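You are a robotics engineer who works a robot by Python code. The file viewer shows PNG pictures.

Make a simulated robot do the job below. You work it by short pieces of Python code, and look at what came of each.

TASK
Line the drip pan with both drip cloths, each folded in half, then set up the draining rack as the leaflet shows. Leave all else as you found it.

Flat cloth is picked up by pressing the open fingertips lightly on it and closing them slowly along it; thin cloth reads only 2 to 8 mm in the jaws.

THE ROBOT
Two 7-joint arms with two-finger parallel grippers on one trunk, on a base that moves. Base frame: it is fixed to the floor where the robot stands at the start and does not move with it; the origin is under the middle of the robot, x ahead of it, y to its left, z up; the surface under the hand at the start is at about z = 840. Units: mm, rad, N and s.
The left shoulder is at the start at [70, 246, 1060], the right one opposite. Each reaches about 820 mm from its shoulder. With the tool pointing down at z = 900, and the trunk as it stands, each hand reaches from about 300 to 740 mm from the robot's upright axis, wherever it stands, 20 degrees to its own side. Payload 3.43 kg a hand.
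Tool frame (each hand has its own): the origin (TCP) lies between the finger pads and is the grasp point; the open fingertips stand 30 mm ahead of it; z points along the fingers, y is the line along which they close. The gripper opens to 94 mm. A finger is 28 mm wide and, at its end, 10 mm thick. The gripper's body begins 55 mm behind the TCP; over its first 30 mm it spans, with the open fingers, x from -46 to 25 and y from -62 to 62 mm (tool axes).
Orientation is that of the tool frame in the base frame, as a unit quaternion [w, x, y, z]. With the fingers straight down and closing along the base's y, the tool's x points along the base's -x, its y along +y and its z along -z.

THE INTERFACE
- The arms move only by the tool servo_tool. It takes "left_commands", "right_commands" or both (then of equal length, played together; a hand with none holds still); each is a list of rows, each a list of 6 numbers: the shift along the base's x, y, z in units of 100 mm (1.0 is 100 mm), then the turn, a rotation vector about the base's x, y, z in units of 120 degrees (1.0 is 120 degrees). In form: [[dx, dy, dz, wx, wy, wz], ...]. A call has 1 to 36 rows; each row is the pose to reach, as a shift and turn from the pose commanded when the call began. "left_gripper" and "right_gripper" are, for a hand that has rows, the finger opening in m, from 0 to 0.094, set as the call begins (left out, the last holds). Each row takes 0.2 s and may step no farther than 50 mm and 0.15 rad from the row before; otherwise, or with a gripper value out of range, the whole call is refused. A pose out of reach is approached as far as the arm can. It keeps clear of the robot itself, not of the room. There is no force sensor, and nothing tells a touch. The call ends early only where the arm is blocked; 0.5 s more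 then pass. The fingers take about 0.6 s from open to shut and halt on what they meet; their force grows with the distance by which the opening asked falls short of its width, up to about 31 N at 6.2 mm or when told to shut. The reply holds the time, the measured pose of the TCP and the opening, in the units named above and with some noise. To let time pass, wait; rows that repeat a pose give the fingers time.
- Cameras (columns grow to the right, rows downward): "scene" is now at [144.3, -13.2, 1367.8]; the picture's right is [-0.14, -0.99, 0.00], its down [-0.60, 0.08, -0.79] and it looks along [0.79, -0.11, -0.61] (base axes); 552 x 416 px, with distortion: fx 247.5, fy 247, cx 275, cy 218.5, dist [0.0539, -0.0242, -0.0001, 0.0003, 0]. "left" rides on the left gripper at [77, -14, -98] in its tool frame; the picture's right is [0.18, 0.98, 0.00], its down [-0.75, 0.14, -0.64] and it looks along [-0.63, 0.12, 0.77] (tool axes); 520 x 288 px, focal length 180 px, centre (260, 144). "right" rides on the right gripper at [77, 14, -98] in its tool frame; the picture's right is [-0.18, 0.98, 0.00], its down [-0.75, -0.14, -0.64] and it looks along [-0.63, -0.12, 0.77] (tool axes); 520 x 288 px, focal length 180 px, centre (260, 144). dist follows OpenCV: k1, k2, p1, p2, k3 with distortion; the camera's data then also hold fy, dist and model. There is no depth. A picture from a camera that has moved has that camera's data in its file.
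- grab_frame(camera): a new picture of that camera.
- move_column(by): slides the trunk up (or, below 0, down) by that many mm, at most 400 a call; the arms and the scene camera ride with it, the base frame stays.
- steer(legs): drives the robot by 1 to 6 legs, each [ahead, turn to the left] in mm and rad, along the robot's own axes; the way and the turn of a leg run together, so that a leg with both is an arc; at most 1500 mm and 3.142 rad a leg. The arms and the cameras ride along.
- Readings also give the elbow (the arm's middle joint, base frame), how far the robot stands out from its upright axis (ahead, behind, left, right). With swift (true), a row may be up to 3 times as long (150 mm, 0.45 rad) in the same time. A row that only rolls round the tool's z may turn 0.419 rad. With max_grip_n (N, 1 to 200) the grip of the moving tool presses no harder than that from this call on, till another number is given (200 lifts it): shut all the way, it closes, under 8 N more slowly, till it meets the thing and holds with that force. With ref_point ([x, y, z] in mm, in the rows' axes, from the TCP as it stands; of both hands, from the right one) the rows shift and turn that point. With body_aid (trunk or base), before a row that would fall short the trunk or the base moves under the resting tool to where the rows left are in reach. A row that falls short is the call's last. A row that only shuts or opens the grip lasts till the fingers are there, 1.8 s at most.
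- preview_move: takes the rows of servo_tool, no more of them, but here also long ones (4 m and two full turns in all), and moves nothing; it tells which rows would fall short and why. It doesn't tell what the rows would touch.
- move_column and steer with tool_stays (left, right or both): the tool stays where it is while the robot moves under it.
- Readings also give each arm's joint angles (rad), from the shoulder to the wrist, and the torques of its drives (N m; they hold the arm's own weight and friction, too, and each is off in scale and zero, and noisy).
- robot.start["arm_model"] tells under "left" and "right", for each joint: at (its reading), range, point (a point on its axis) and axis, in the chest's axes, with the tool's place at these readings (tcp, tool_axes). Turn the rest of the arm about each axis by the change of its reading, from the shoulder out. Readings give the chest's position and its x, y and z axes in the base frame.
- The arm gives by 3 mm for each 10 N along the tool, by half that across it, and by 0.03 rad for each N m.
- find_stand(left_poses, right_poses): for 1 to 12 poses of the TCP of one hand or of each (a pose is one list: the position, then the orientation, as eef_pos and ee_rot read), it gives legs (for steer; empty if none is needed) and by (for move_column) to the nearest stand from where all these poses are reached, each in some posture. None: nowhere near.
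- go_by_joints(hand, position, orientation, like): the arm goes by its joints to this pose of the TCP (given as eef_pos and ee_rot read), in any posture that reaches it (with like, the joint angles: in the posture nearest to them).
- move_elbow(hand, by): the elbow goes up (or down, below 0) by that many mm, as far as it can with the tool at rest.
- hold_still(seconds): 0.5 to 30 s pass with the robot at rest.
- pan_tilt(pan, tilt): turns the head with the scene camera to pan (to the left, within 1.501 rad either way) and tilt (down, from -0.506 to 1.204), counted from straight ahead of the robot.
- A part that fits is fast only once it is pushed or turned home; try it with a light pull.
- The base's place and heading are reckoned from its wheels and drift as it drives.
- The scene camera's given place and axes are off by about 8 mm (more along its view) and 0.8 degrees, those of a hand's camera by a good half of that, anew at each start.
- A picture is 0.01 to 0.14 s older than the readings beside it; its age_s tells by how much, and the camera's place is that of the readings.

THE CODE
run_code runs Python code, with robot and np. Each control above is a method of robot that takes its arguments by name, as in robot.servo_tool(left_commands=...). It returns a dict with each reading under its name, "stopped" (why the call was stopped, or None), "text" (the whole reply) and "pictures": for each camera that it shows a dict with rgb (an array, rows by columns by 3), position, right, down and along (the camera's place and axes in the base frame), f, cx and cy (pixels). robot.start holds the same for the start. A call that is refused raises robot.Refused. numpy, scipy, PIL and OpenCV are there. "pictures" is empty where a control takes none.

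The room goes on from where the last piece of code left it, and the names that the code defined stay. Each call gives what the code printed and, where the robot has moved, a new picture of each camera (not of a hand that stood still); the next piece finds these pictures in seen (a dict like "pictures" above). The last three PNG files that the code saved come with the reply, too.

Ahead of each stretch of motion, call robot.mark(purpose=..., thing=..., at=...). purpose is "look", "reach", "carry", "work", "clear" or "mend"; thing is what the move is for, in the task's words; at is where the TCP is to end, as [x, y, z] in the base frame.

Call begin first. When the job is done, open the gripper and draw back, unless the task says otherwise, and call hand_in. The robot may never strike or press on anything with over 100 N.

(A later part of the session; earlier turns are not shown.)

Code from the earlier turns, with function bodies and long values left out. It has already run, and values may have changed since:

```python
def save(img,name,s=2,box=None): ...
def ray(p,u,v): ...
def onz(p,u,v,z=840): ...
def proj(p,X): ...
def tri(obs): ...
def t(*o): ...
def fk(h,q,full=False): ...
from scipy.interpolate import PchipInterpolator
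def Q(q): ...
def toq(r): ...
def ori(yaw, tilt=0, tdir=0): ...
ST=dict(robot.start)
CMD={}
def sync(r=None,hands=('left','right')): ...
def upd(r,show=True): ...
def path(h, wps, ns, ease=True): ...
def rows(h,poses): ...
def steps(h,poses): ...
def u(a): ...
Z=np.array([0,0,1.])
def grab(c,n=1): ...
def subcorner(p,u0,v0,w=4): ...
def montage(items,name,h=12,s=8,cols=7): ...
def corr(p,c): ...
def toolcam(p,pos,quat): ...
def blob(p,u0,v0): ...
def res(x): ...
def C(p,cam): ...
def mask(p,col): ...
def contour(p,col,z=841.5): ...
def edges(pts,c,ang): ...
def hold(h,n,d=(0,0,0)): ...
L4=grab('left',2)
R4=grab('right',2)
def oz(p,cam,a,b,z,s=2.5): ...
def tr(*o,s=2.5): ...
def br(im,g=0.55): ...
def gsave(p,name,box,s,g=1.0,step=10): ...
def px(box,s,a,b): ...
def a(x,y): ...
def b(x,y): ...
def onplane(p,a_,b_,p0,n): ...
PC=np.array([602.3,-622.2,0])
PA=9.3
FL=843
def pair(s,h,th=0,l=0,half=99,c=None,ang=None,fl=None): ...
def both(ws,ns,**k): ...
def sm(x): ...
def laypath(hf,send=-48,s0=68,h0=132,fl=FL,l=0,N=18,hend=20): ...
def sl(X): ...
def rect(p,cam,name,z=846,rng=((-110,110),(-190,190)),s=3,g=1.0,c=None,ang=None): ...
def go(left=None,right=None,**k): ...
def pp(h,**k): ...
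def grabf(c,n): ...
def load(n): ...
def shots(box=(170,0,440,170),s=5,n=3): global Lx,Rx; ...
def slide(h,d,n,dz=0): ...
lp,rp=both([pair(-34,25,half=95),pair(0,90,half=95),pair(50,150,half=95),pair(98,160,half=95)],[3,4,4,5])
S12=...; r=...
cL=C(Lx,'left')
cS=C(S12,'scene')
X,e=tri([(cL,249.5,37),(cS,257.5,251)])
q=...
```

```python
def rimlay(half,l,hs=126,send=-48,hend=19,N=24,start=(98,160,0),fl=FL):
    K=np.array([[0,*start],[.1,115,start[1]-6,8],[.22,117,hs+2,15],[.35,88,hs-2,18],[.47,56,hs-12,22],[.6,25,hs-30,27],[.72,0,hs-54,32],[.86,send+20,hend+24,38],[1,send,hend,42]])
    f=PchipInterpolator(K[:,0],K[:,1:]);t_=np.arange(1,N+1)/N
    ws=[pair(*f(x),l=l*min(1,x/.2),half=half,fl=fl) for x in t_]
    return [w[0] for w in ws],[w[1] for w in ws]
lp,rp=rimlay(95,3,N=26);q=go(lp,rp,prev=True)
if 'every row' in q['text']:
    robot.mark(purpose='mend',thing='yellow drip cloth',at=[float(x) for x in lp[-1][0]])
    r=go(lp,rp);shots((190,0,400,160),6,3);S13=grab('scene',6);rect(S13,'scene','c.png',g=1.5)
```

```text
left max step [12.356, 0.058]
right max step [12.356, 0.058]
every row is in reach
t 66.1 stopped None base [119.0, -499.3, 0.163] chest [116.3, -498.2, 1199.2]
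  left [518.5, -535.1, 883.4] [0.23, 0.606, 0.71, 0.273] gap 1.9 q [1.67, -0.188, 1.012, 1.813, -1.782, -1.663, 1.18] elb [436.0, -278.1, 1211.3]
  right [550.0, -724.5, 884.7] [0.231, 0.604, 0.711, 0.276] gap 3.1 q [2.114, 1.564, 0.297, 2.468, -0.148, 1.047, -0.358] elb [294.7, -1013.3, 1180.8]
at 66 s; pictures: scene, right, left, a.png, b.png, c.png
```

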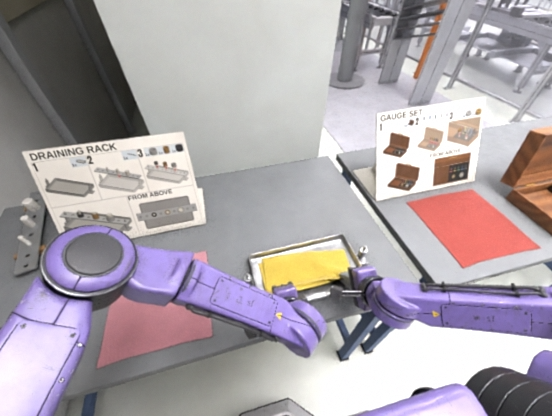

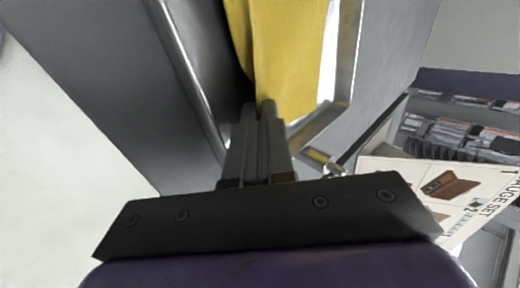

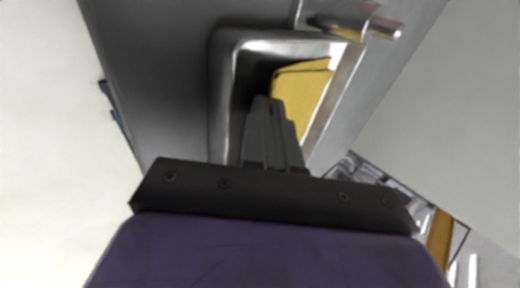

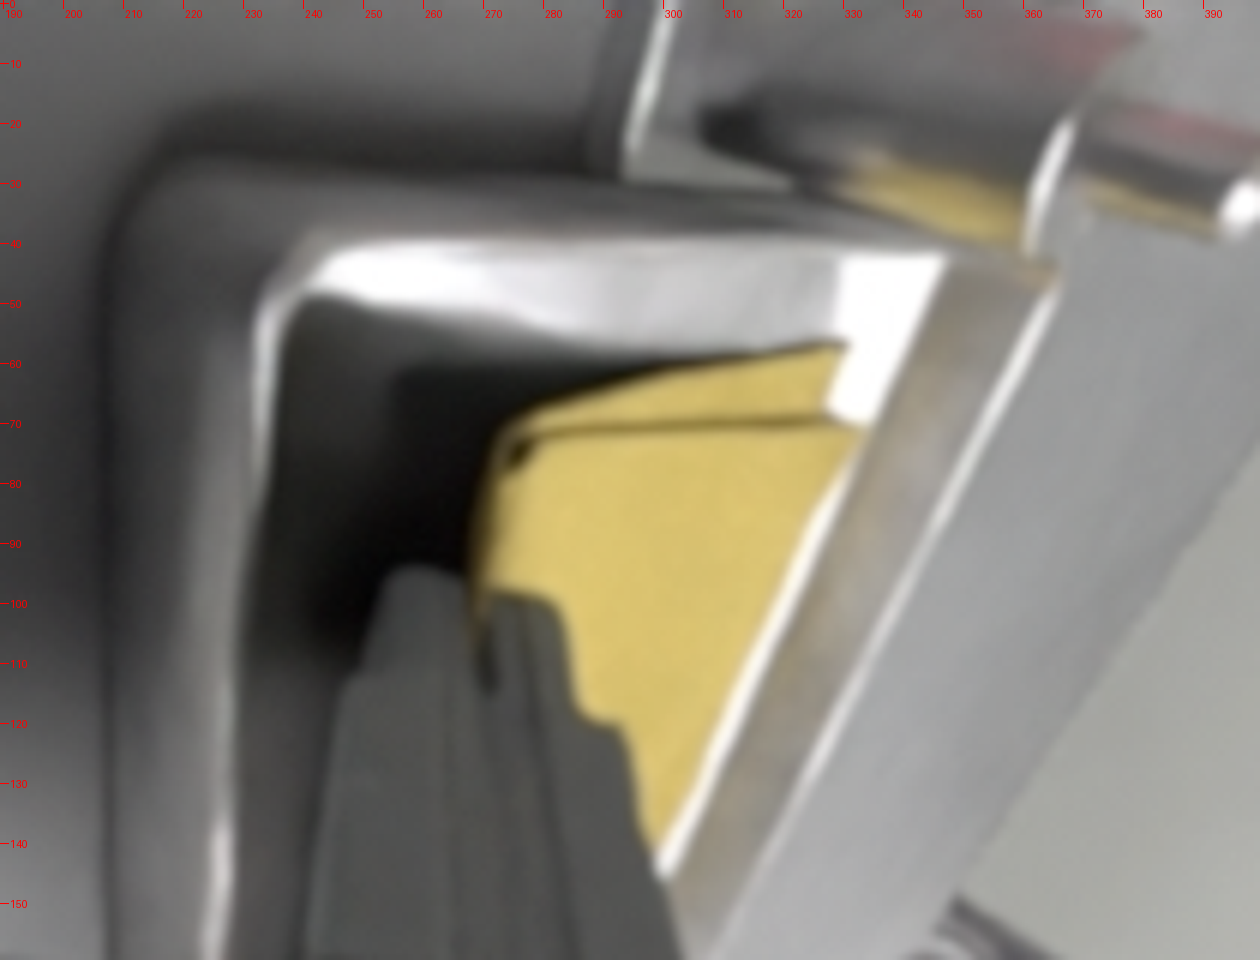

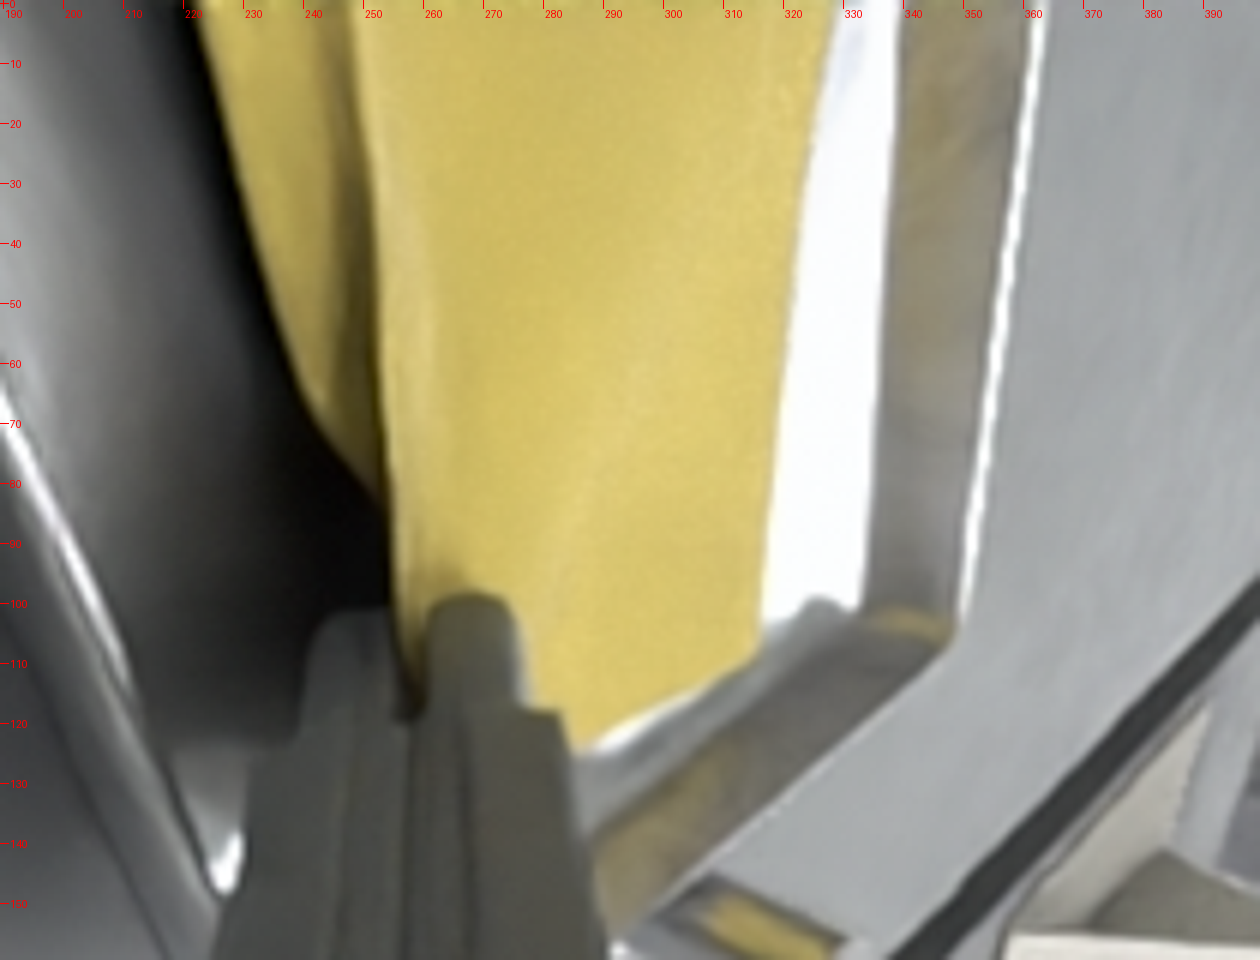

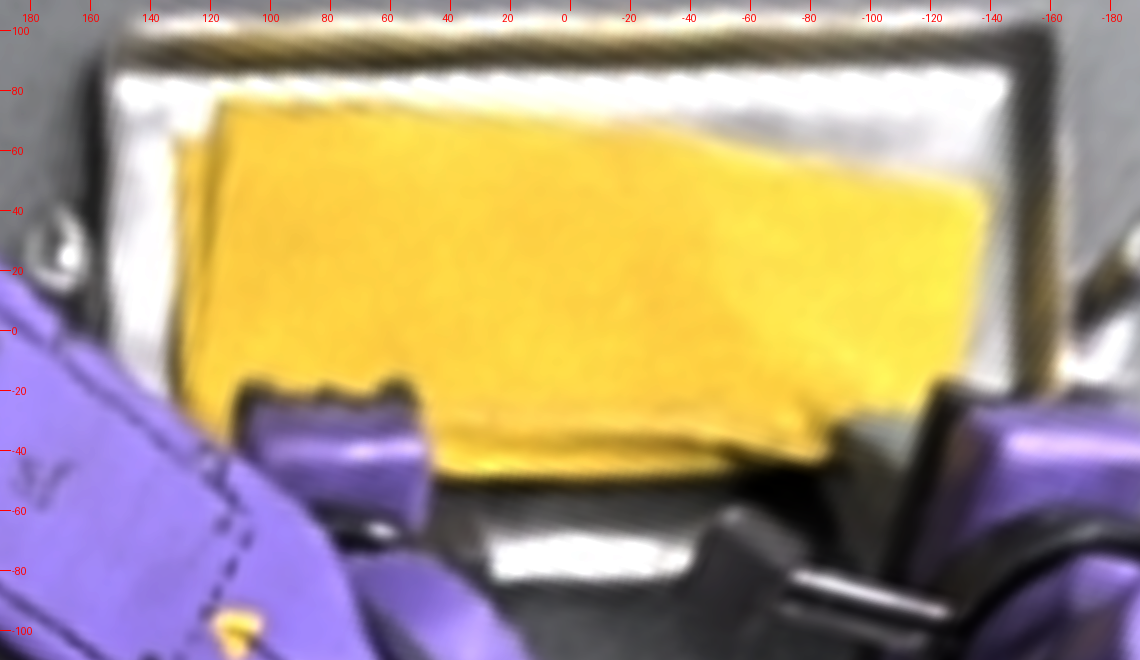

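```python
def release(half,l,s=-48,h=19,fl=FL):
    return [pair(s,h+1,42,l,half,fl=fl),pair(s-1,h+2,41,l,half,fl=fl),pair(s-6,h+7,37,l,half,fl=fl),pair(s-11,h+14,32,l,half,fl=fl),pair(s-15,h+23,26,l,half,fl=fl),pair(s-16,h+36,20,l,half,fl=fl)]
pc=np.array([562.0,-213.0,0])
ws=release(95,3);keep=dict(CMD)
CMD['left'],CMD['right']=ws[-1]
l2,r2=both([pair(-38,105,8,l=30,half=97),pair(-5,120,0,l=150,half=100),pair(22,115,0,l=325,half=100),pp(70)],[3,4,5,5]);CMD.update(keep)
lp=[w[0] for w in ws]+l2;rp=[w[1] for w in ws]+r2
q=go(lp,rp,prev=True)
if 'every row' in q['text']:
    robot.mark(purpose='clear',thing='yellow drip cloth',at=[float(x) for x in lp[-1][0]])
    r=go(lp,rp,gl=15,gr=15)
    S14=grab('scene',6);rect(S14,'scene','a.png',g=1.5)
```

```text
left max step [39.244, 0.105]
right max step [39.185, 0.105]
every row is in reach
t 71.2 stopped None base [119.0, -499.3, 0.163] chest [116.9, -499.7, 1199.5]
  left [546.0, -113.7, 942.5] [0.0, 0.65, 0.76, -0.003] gap 15.0 q [1.583, 1.155, 1.368, 1.847, -1.114, -1.66, -0.38] elb [247.0, 28.4, 1196.9]
  right [577.0, -311.6, 942.2] [0.001, 0.649, 0.761, 0.001] gap 15.0 q [1.756, -0.152, 1.119, 1.18, 1.531, 1.435, -0.761] elb [490.6, -616.6, 1240.6]
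at 71 s; pictures: scene, right, left, a.png
```

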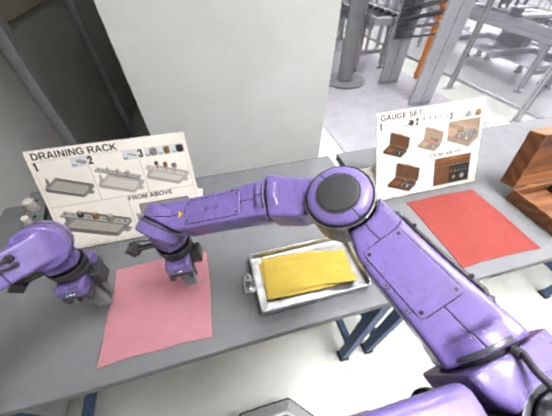

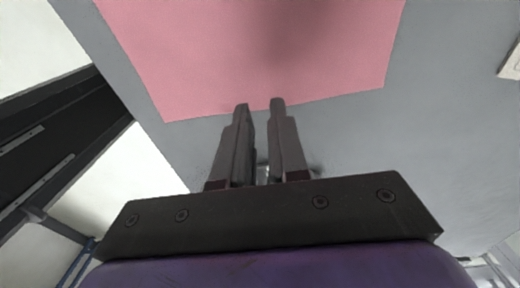

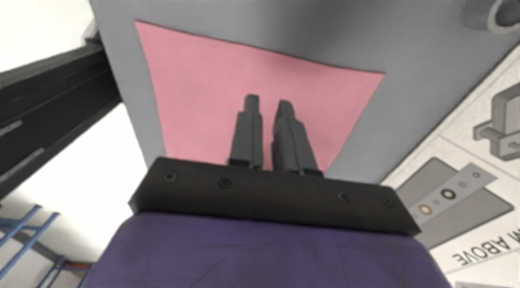

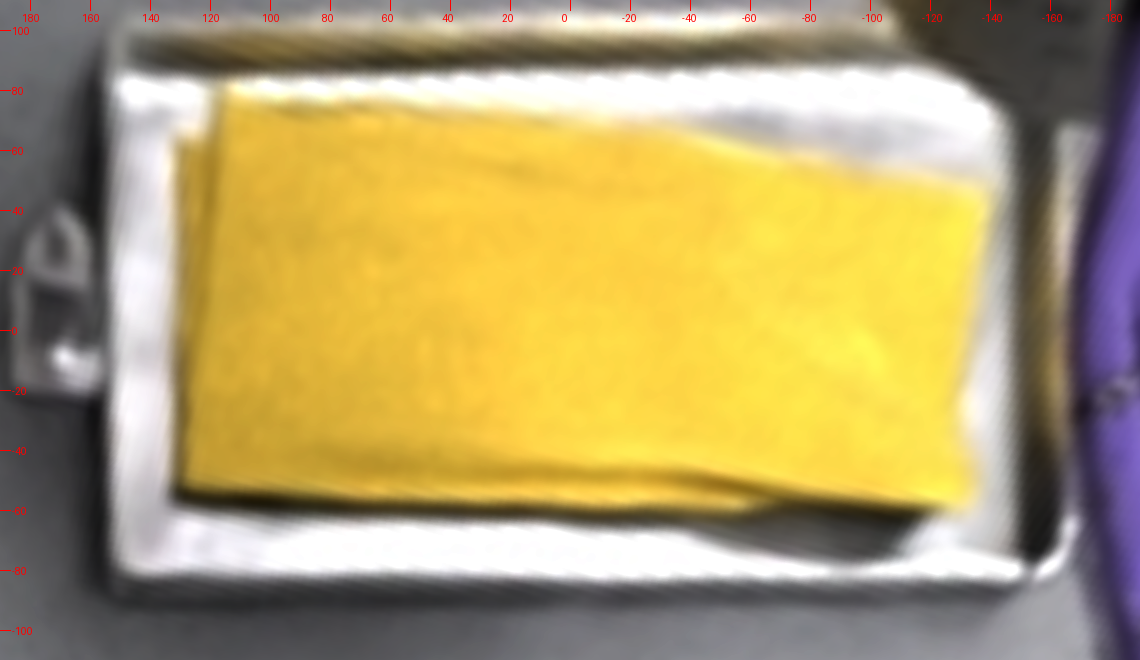

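```python
pc=np.array([563.0,-212.5,0]);pa=9.0
robot.mark(purpose='reach',thing='pink drip cloth',at=[float(x) for x in pp(-2.3)[0][0]])
lp,rp=both([pp(-2.3)],[7]);r=go(lp,rp,gl=46,gr=46);print(lp[-1][0],rp[-1][0])
zl,zr=r['left_eef_pos'][2],r['right_eef_pos'][2]
if 870<zl<874 and 870<zr<874:
    robot.mark(purpose='work',thing='pink drip cloth',at=[float(x) for x in lp[-1][0]])
    r=go(hold('left',14),hold('right',14),gl=0,gr=0,max_grip_n=7)
    shots((170,20,400,170),6,2)
```

```text
t 73.0 stopped None base [119.0, -499.3, 0.163] chest [115.7, -498.1, 1200.4]
  left [547.7, -112.6, 871.7] [0.0, 0.65, 0.76, -0.002] gap 46.0 q [1.436, 1.1, 1.344, 1.758, -1.271, -1.475, -0.461] elb [259.7, 21.3, 1173.3]
  right [579.3, -311.3, 871.2] [0.0, 0.649, 0.761, 0.002] gap 45.6 q [1.604, -0.197, 1.058, 1.082, 1.487, 1.337, -0.742] elb [485.0, -604.7, 1195.9]
[ 547.4 -113.7  869.2] [ 578.6 -311.3  869.2]
t 79.4 stopped None base [119.0, -499.3, 0.163] chest [115.9, -498.3, 1200.3]
  left [549.2, -112.6, 870.9] [0.002, 0.65, 0.76, 0.002] gap 2.1 q [1.44, 1.1, 1.339, 1.763, -1.283, -1.466, -0.457] elb [259.7, 21.3, 1173.3]
  right [576.6, -312.1, 871.8] [-0.002, 0.649, 0.761, 0.001] gap 2.6 q [1.604, -0.195, 1.059, 1.084, 1.487, 1.337, -0.742] elb [488.1, -604.8, 1196.4]
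at 79 s; pictures: scene, right, left, a.png, b.png
```

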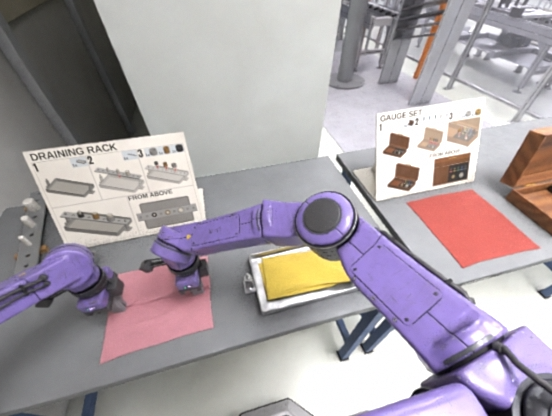

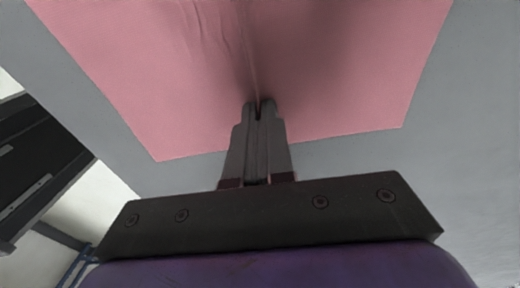

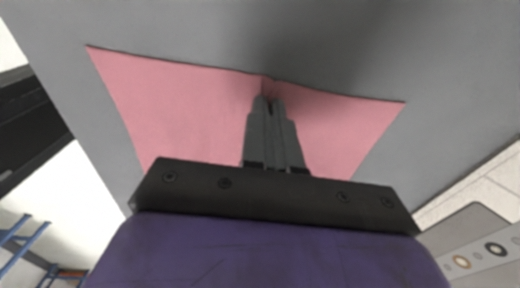

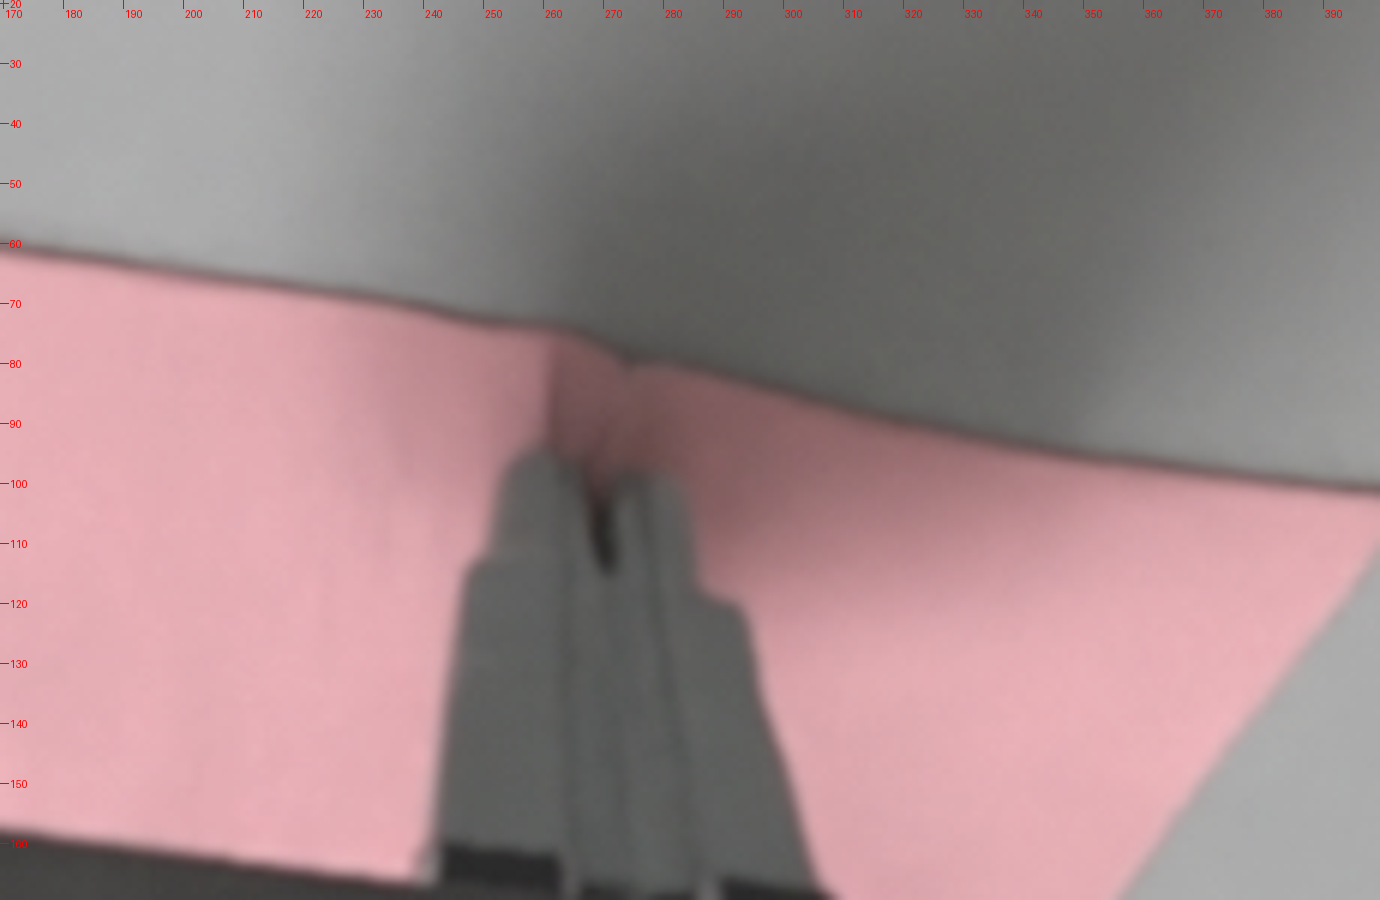

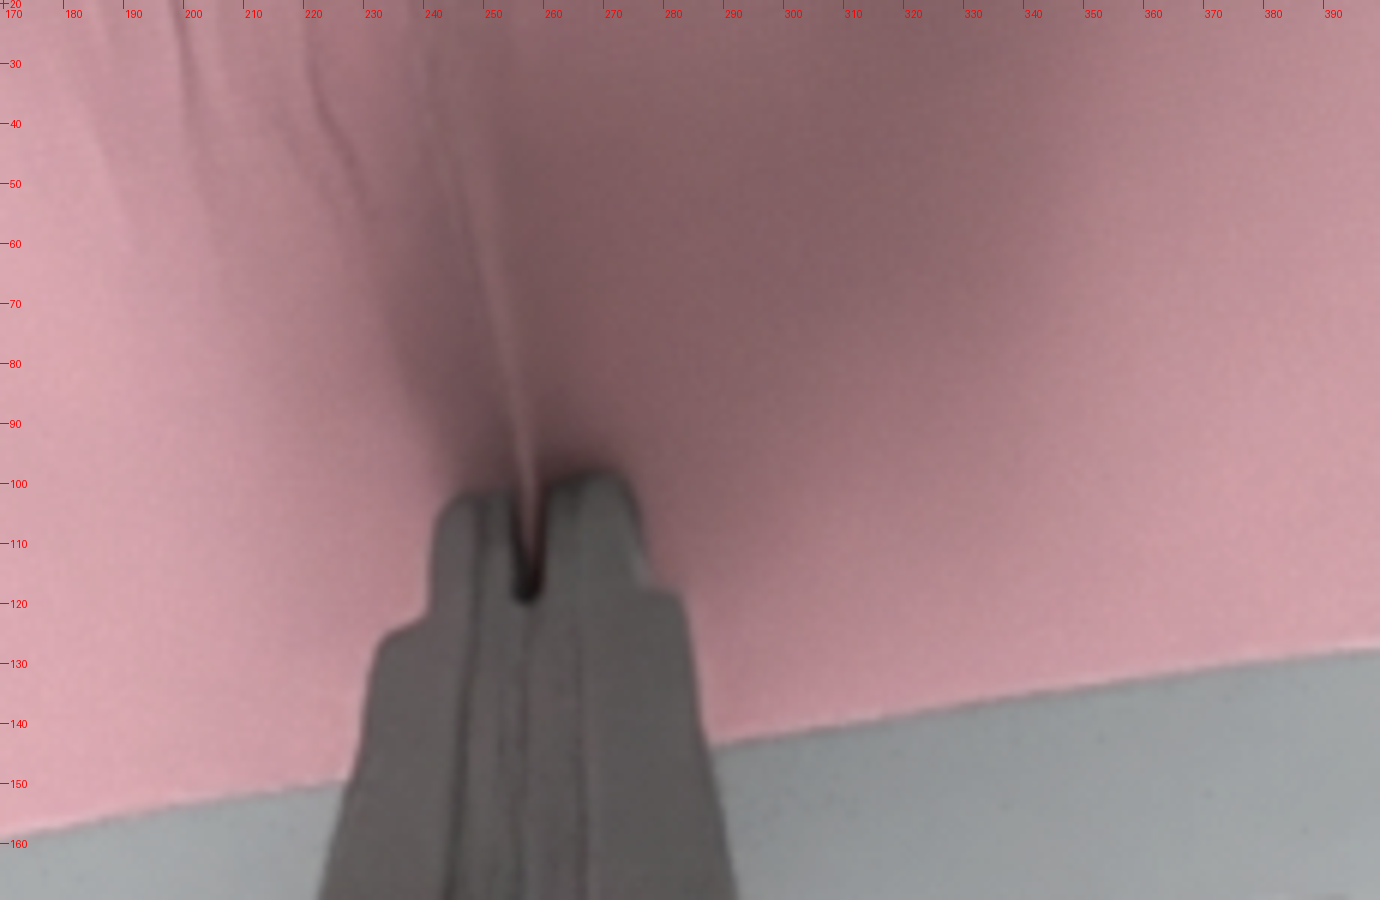

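```python
for p,cam,qs in((Lx,'left',[(86,45),(405,101)]),(Rx,'right',[(157,161),(402,127)])):
    tcp=np.array(ST[cam+'_eef_pos'])
    for q in qs:
        X=onz(C(p,cam),*subcorner(p,*q),841.5);print(cam,round((X-tcp)@u(pa),1),round((X-tcp)@u(pa+90),1))
for p,cam,qs,tcp in((L4,'left',[(101,42),(418,109)],[483.8,201.2,0]),(R4,'right',[(154,161),(401,128)],[515.5,4.4,0])):
    for q in qs:
        X=onz(C(p,cam),*subcorner(p,*q),841.5);print('yellow',cam,round((X-tcp)@u(pa),1),round((X-tcp)@u(pa+90),1))
S15=grab('scene',4);rect(S15,'scene','a.png',z=841.5,rng=((-150,150),(-170,170)),c=pc,ang=pa)
```

```text
left -125.0 26.0
left 108.3 27.7
right -110.2 -31.4
right 110.6 -30.6
yellow left -116.0 28.7
yellow left 121.7 23.9
yellow right -112.1 -30.9
yellow right 110.1 -33.7
at 79 s; pictures: a.png
```

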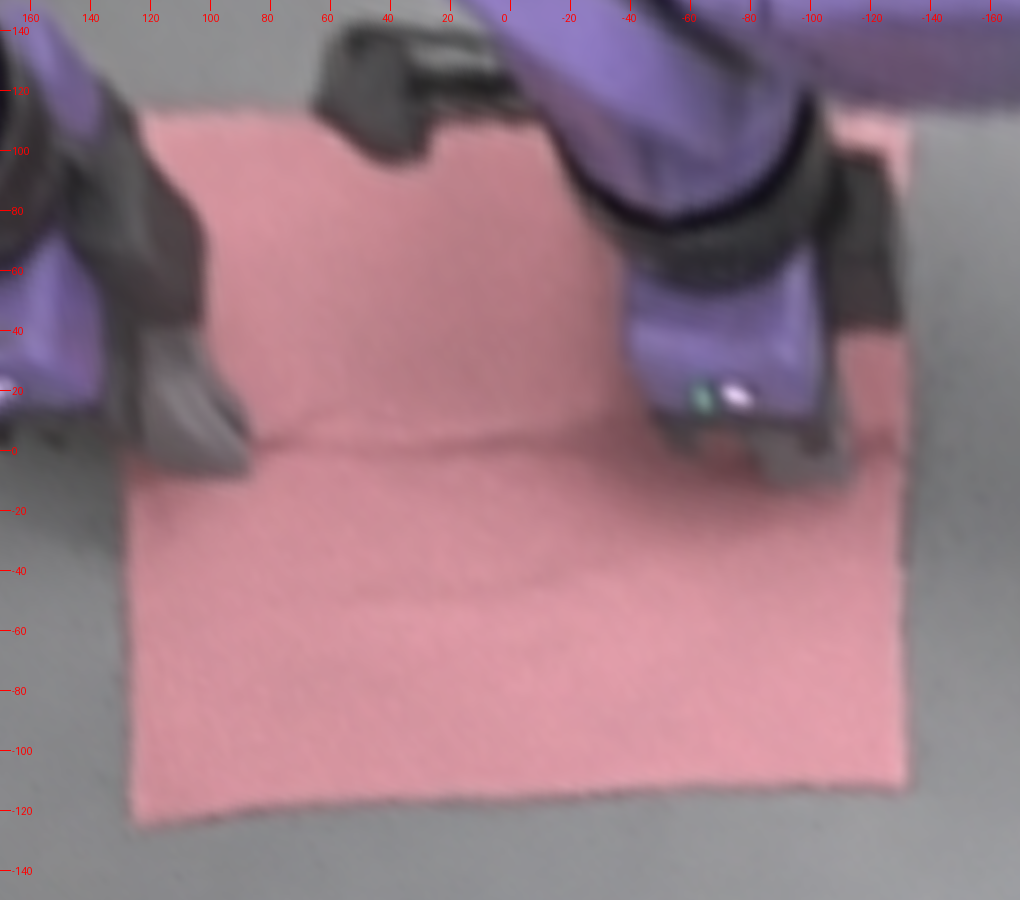

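```python
lp,rp=both([pp(35),pp(140),pair(55,172,l=350,half=100),pair(90,172,l=170,half=100),pair(104,160,l=3,half=100)],[4,5,4,6,9]);q=go(lp,rp,prev=True)
if 'every row' in q['text']:
    robot.mark(purpose='carry',thing='pink drip cloth',at=[float(x) for x in lp[-1][0]])
    r=go(lp,rp,gl=0,gr=0,max_grip_n=200);shots((110,0,350,150),6,2);S16=grab('scene',3);gsave(S16,'c.png',(235,190,385,320),8)
```

```text
left max step [34.634, 0.001]
right max step [34.629, 0.001]
every row is in reach
t 85.6 stopped None base [119.0, -499.3, 0.163] chest [117.1, -498.8, 1199.0]
  left [688.5, -502.4, 1031.3] [-0.002, 0.65, 0.76, -0.002] gap 2.0 q [1.684, -0.197, 1.428, 0.764, -0.775, -1.871, -0.03] elb [433.5, -284.3, 1224.6]
  right [721.1, -702.4, 1030.5] [-0.002, 0.649, 0.761, 0.001] gap 2.5 q [2.08, 0.808, 0.913, 1.503, 1.473, 1.593, -1.511] elb [452.3, -889.9, 1289.0]
at 87 s; pictures: scene, right, left, a.png, b.png, c.png
```

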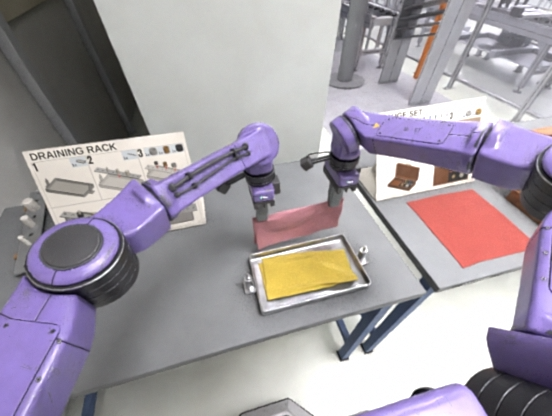

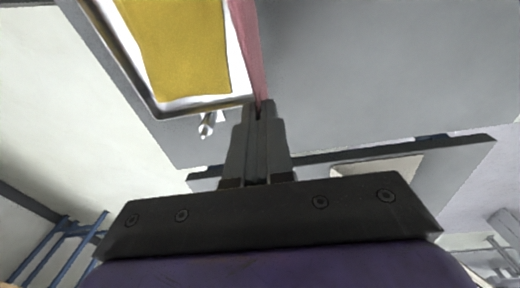

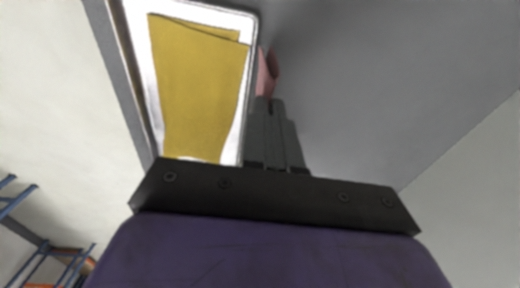

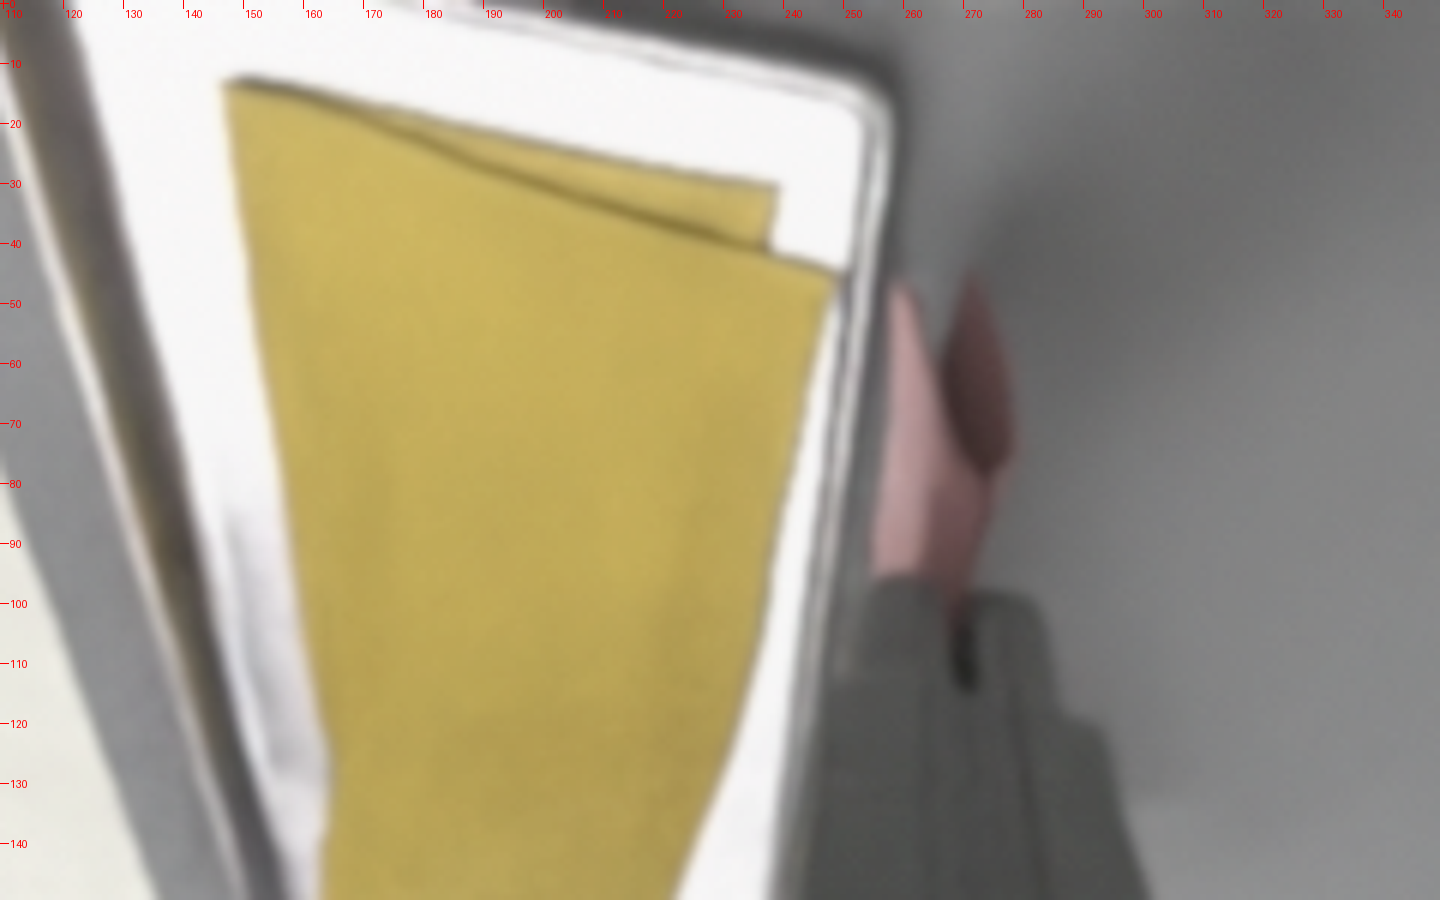

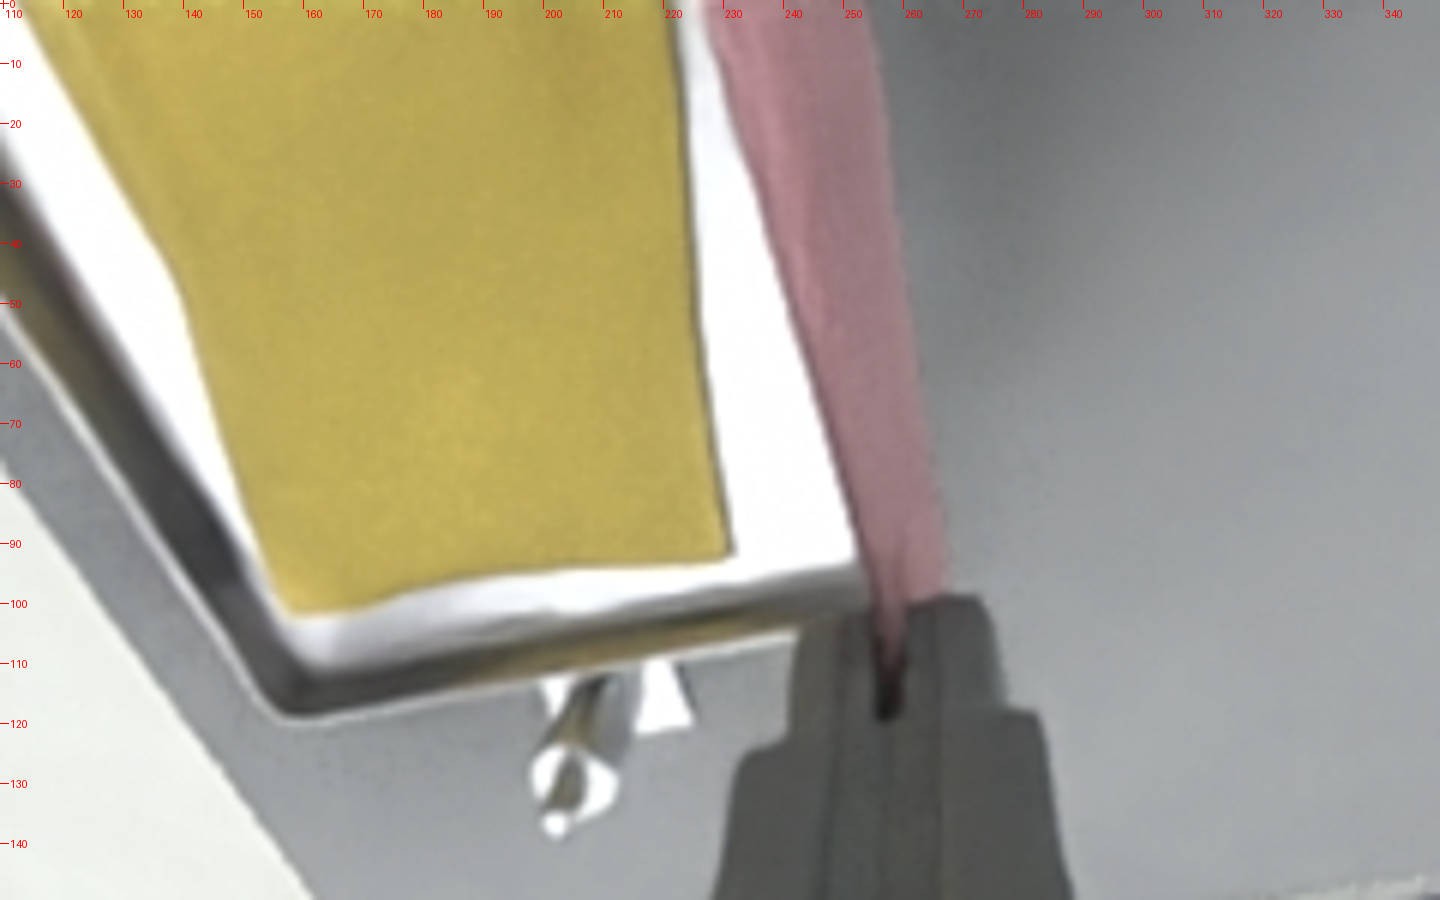

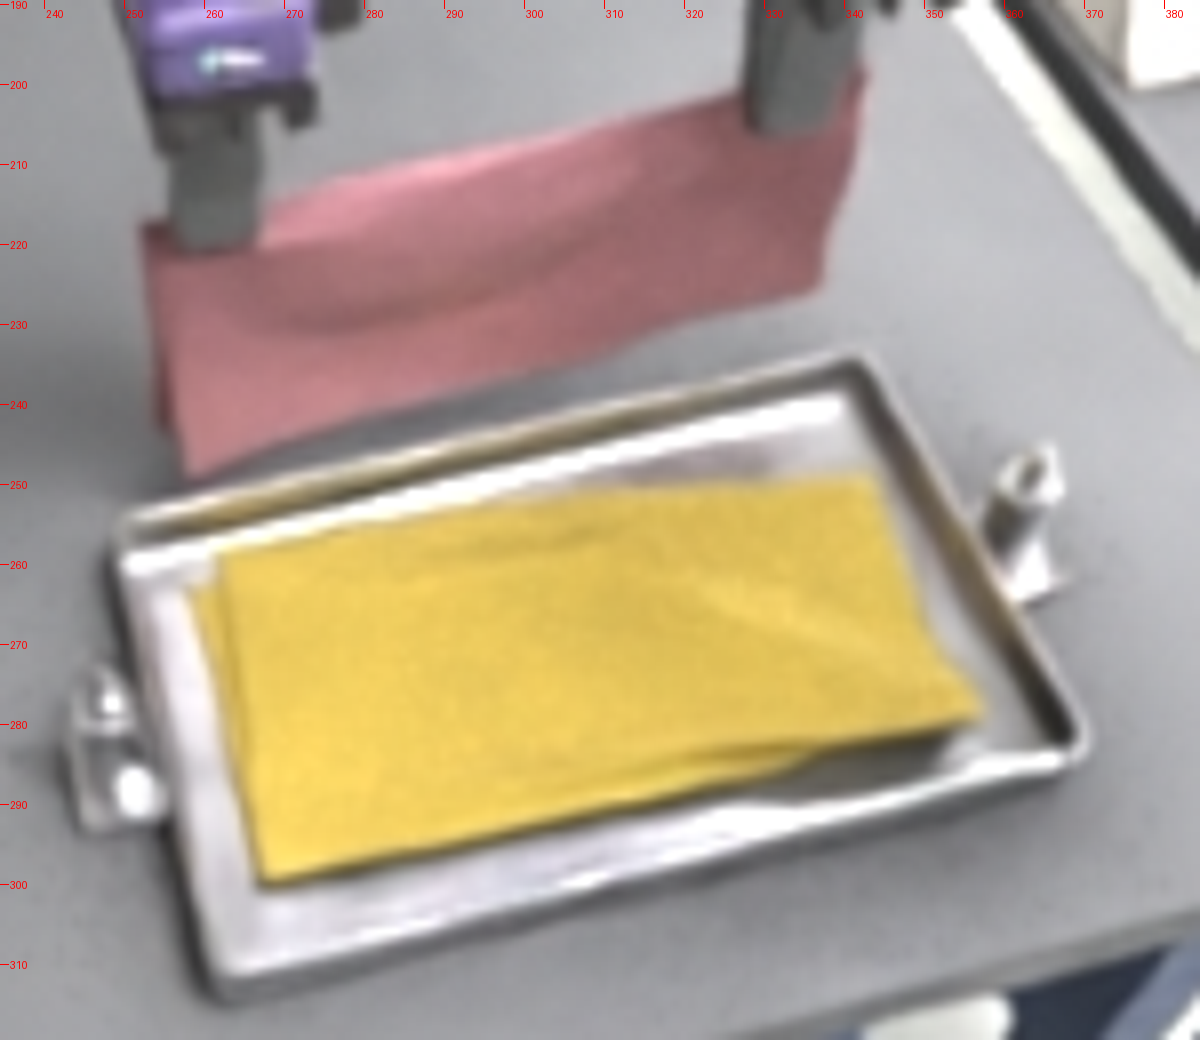

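```python
X,e=tri([(C(Rx,'right'),157,102),(C(S16,'scene'),357.5,279)]);print('ear',sl(X),e)
def rimlay2(half,l,N=25):
    K=np.array([[0,104,160,0],[.09,115,152,7],[.2,117,129,14],[.33,88,125,18],[.46,56,115,22],[.59,25,98,27],[.72,-2,75,31],[.86,-31,47,36],[1,-52,24,39]])
    f=PchipInterpolator(K[:,0],K[:,1:]);t_=np.arange(1,N+1)/N
    ws=[pair(*f(x),l=l,half=half) for x in t_]
    return [w[0] for w in ws],[w[1] for w in ws]
lp,rp=rimlay2(100,3);q=go(lp,rp,prev=True)
if 'every row' in q['text']:
    robot.mark(purpose='carry',thing='pink drip cloth',at=[float(x) for x in lp[-1][0]])
    r=go(lp,rp);shots((190,0,400,160),6,3);S17=grab('scene',6);rect(S17,'scene','c.png',g=1.5,z=851)
```

```text
ear [ -67.8 -122.6  866.7] [array([0.1, 0.3]), array([-0.2,  0.1])]
left max step [12.79, 0.057]
right max step [12.79, 0.057]
every row is in reach
t 92.5 stopped None base [119.0, -499.3, 0.163] chest [116.5, -499.7, 1201.3]
  left [516.3, -530.0, 890.8] [0.216, 0.611, 0.719, 0.252] gap 2.0 q [1.768, -0.201, 0.988, 1.838, -1.723, -1.536, 1.147] elb [432.0, -282.3, 1238.6]
  right [548.4, -727.8, 889.5] [0.214, 0.61, 0.719, 0.255] gap 2.5 q [1.951, 1.611, 0.51, 2.477, -0.014, 1.059, -0.492] elb [281.7, -1011.9, 1176.9]
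at 93 s; pictures: scene, right, left, a.png, b.png, c.png
```

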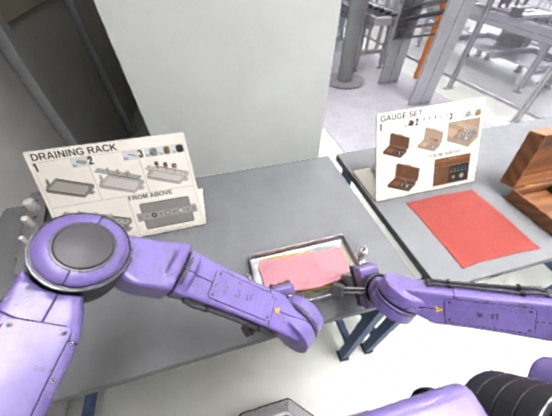

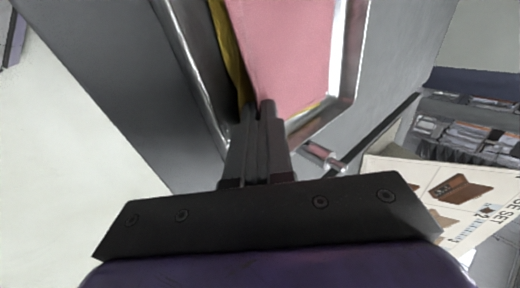

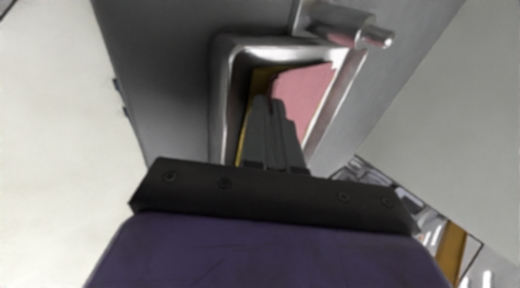

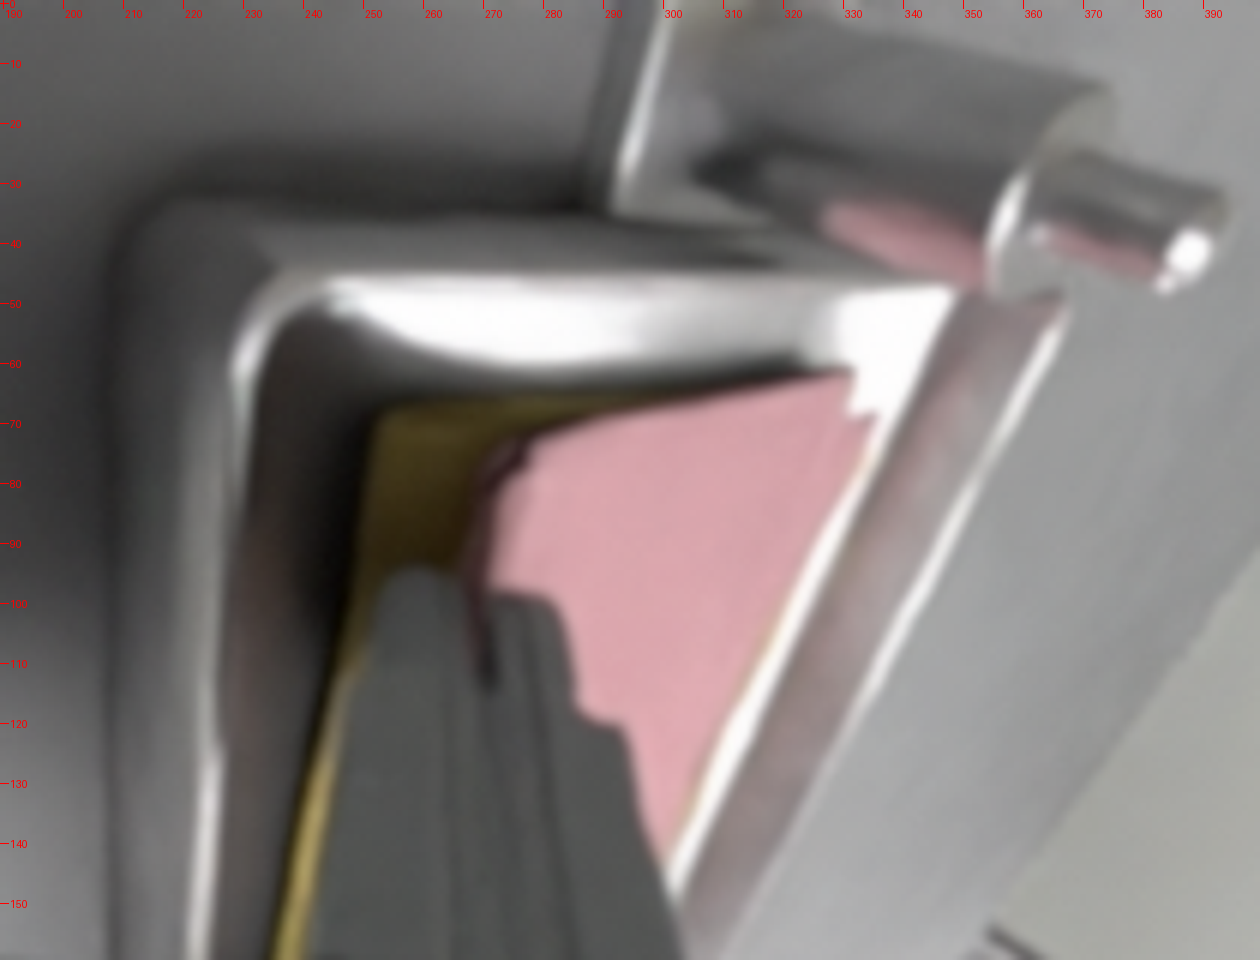

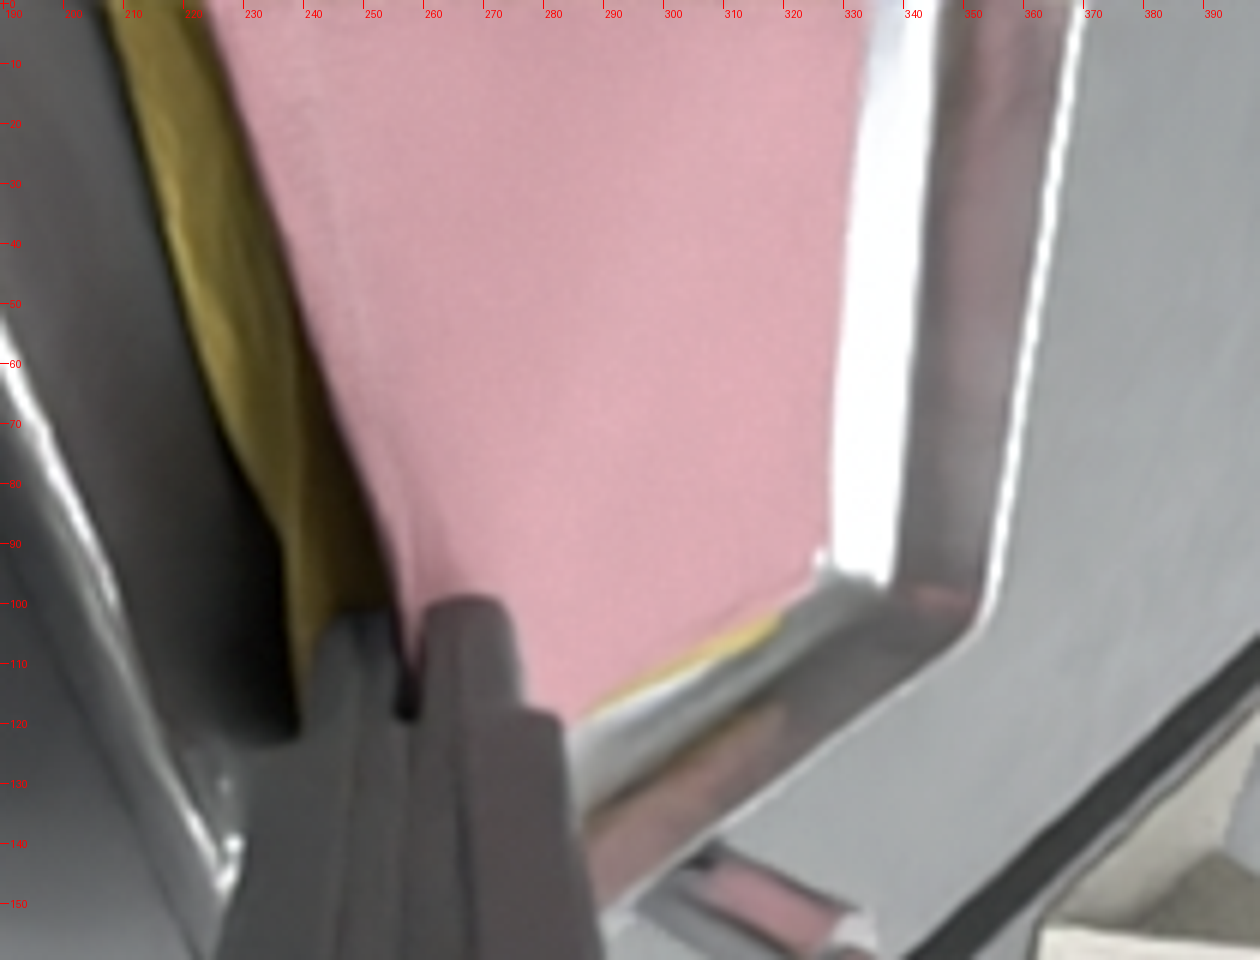

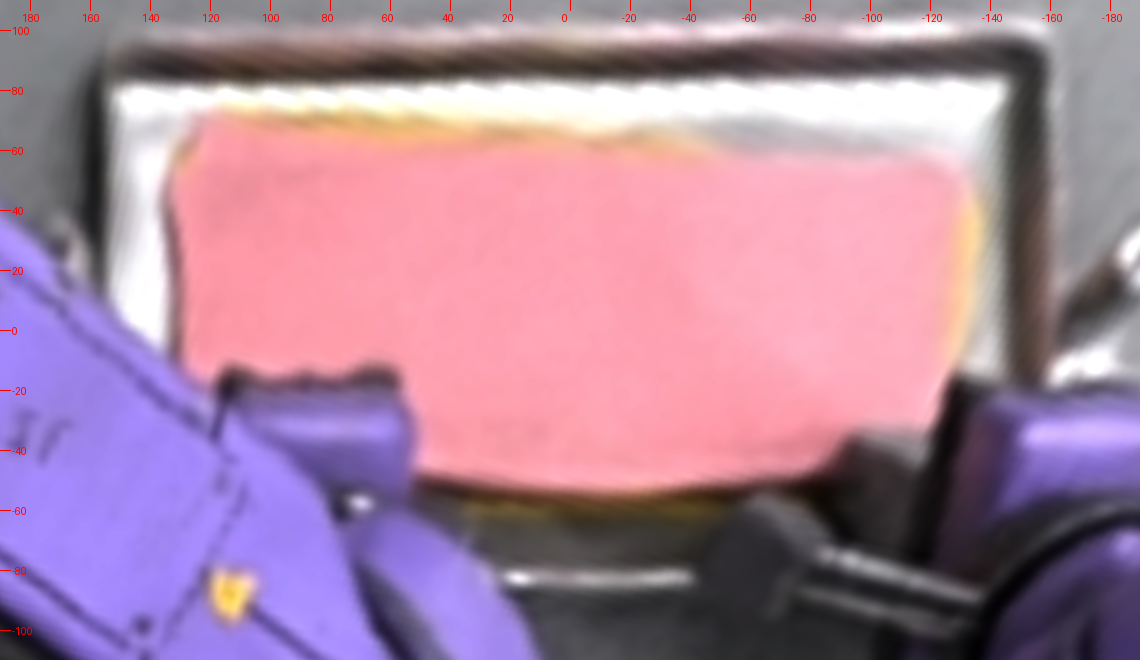

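```python
ws=[pair(-52,25,38.5,3,100),pair(-53,26,37,3,100),pair(-58,31,33,3,100),pair(-63,38,28,3,100),pair(-67,48,22,3,100),pair(-68,62,16,3,100),pair(-64,90,9,3,100),pair(-58,122,3,3,100),pair(-55,140,0,3,100)]
lp=[w[0] for w in ws];rp=[w[1] for w in ws]
q=go(lp,rp,prev=True)
if 'every row' in q['text']:
    robot.mark(purpose='clear',thing='pink drip cloth',at=[float(x) for x in lp[-1][0]])
    r=go(lp,rp,gl=15,gr=15)
    shots((170,0,420,170),5,4);S18=grab('scene',6);rect(S18,'scene','c.png',g=1.5,z=851);L18,R18=Lx,Rx
```

```text
left max step [33.591, 0.122]
right max step [33.591, 0.122]
every row is in reach
t 94.9 stopped None base [119.0, -499.3, 0.163] chest [117.1, -498.8, 1199.8]
  left [532.0, -530.6, 1012.8] [-0.001, 0.648, 0.761, -0.001] gap 15.3 q [1.806, 0.047, 1.361, 1.595, -0.84, -1.641, 0.422] elb [429.9, -213.7, 1262.1]
  right [561.7, -727.4, 1013.6] [0.0, 0.648, 0.762, 0.003] gap 15.0 q [2.262, 1.312, 0.846, 2.208, 1.147, 1.717, -1.274] elb [352.4, -987.6, 1246.2]
at 95 s; pictures: scene, right, left, a.png, b.png, c.png
```

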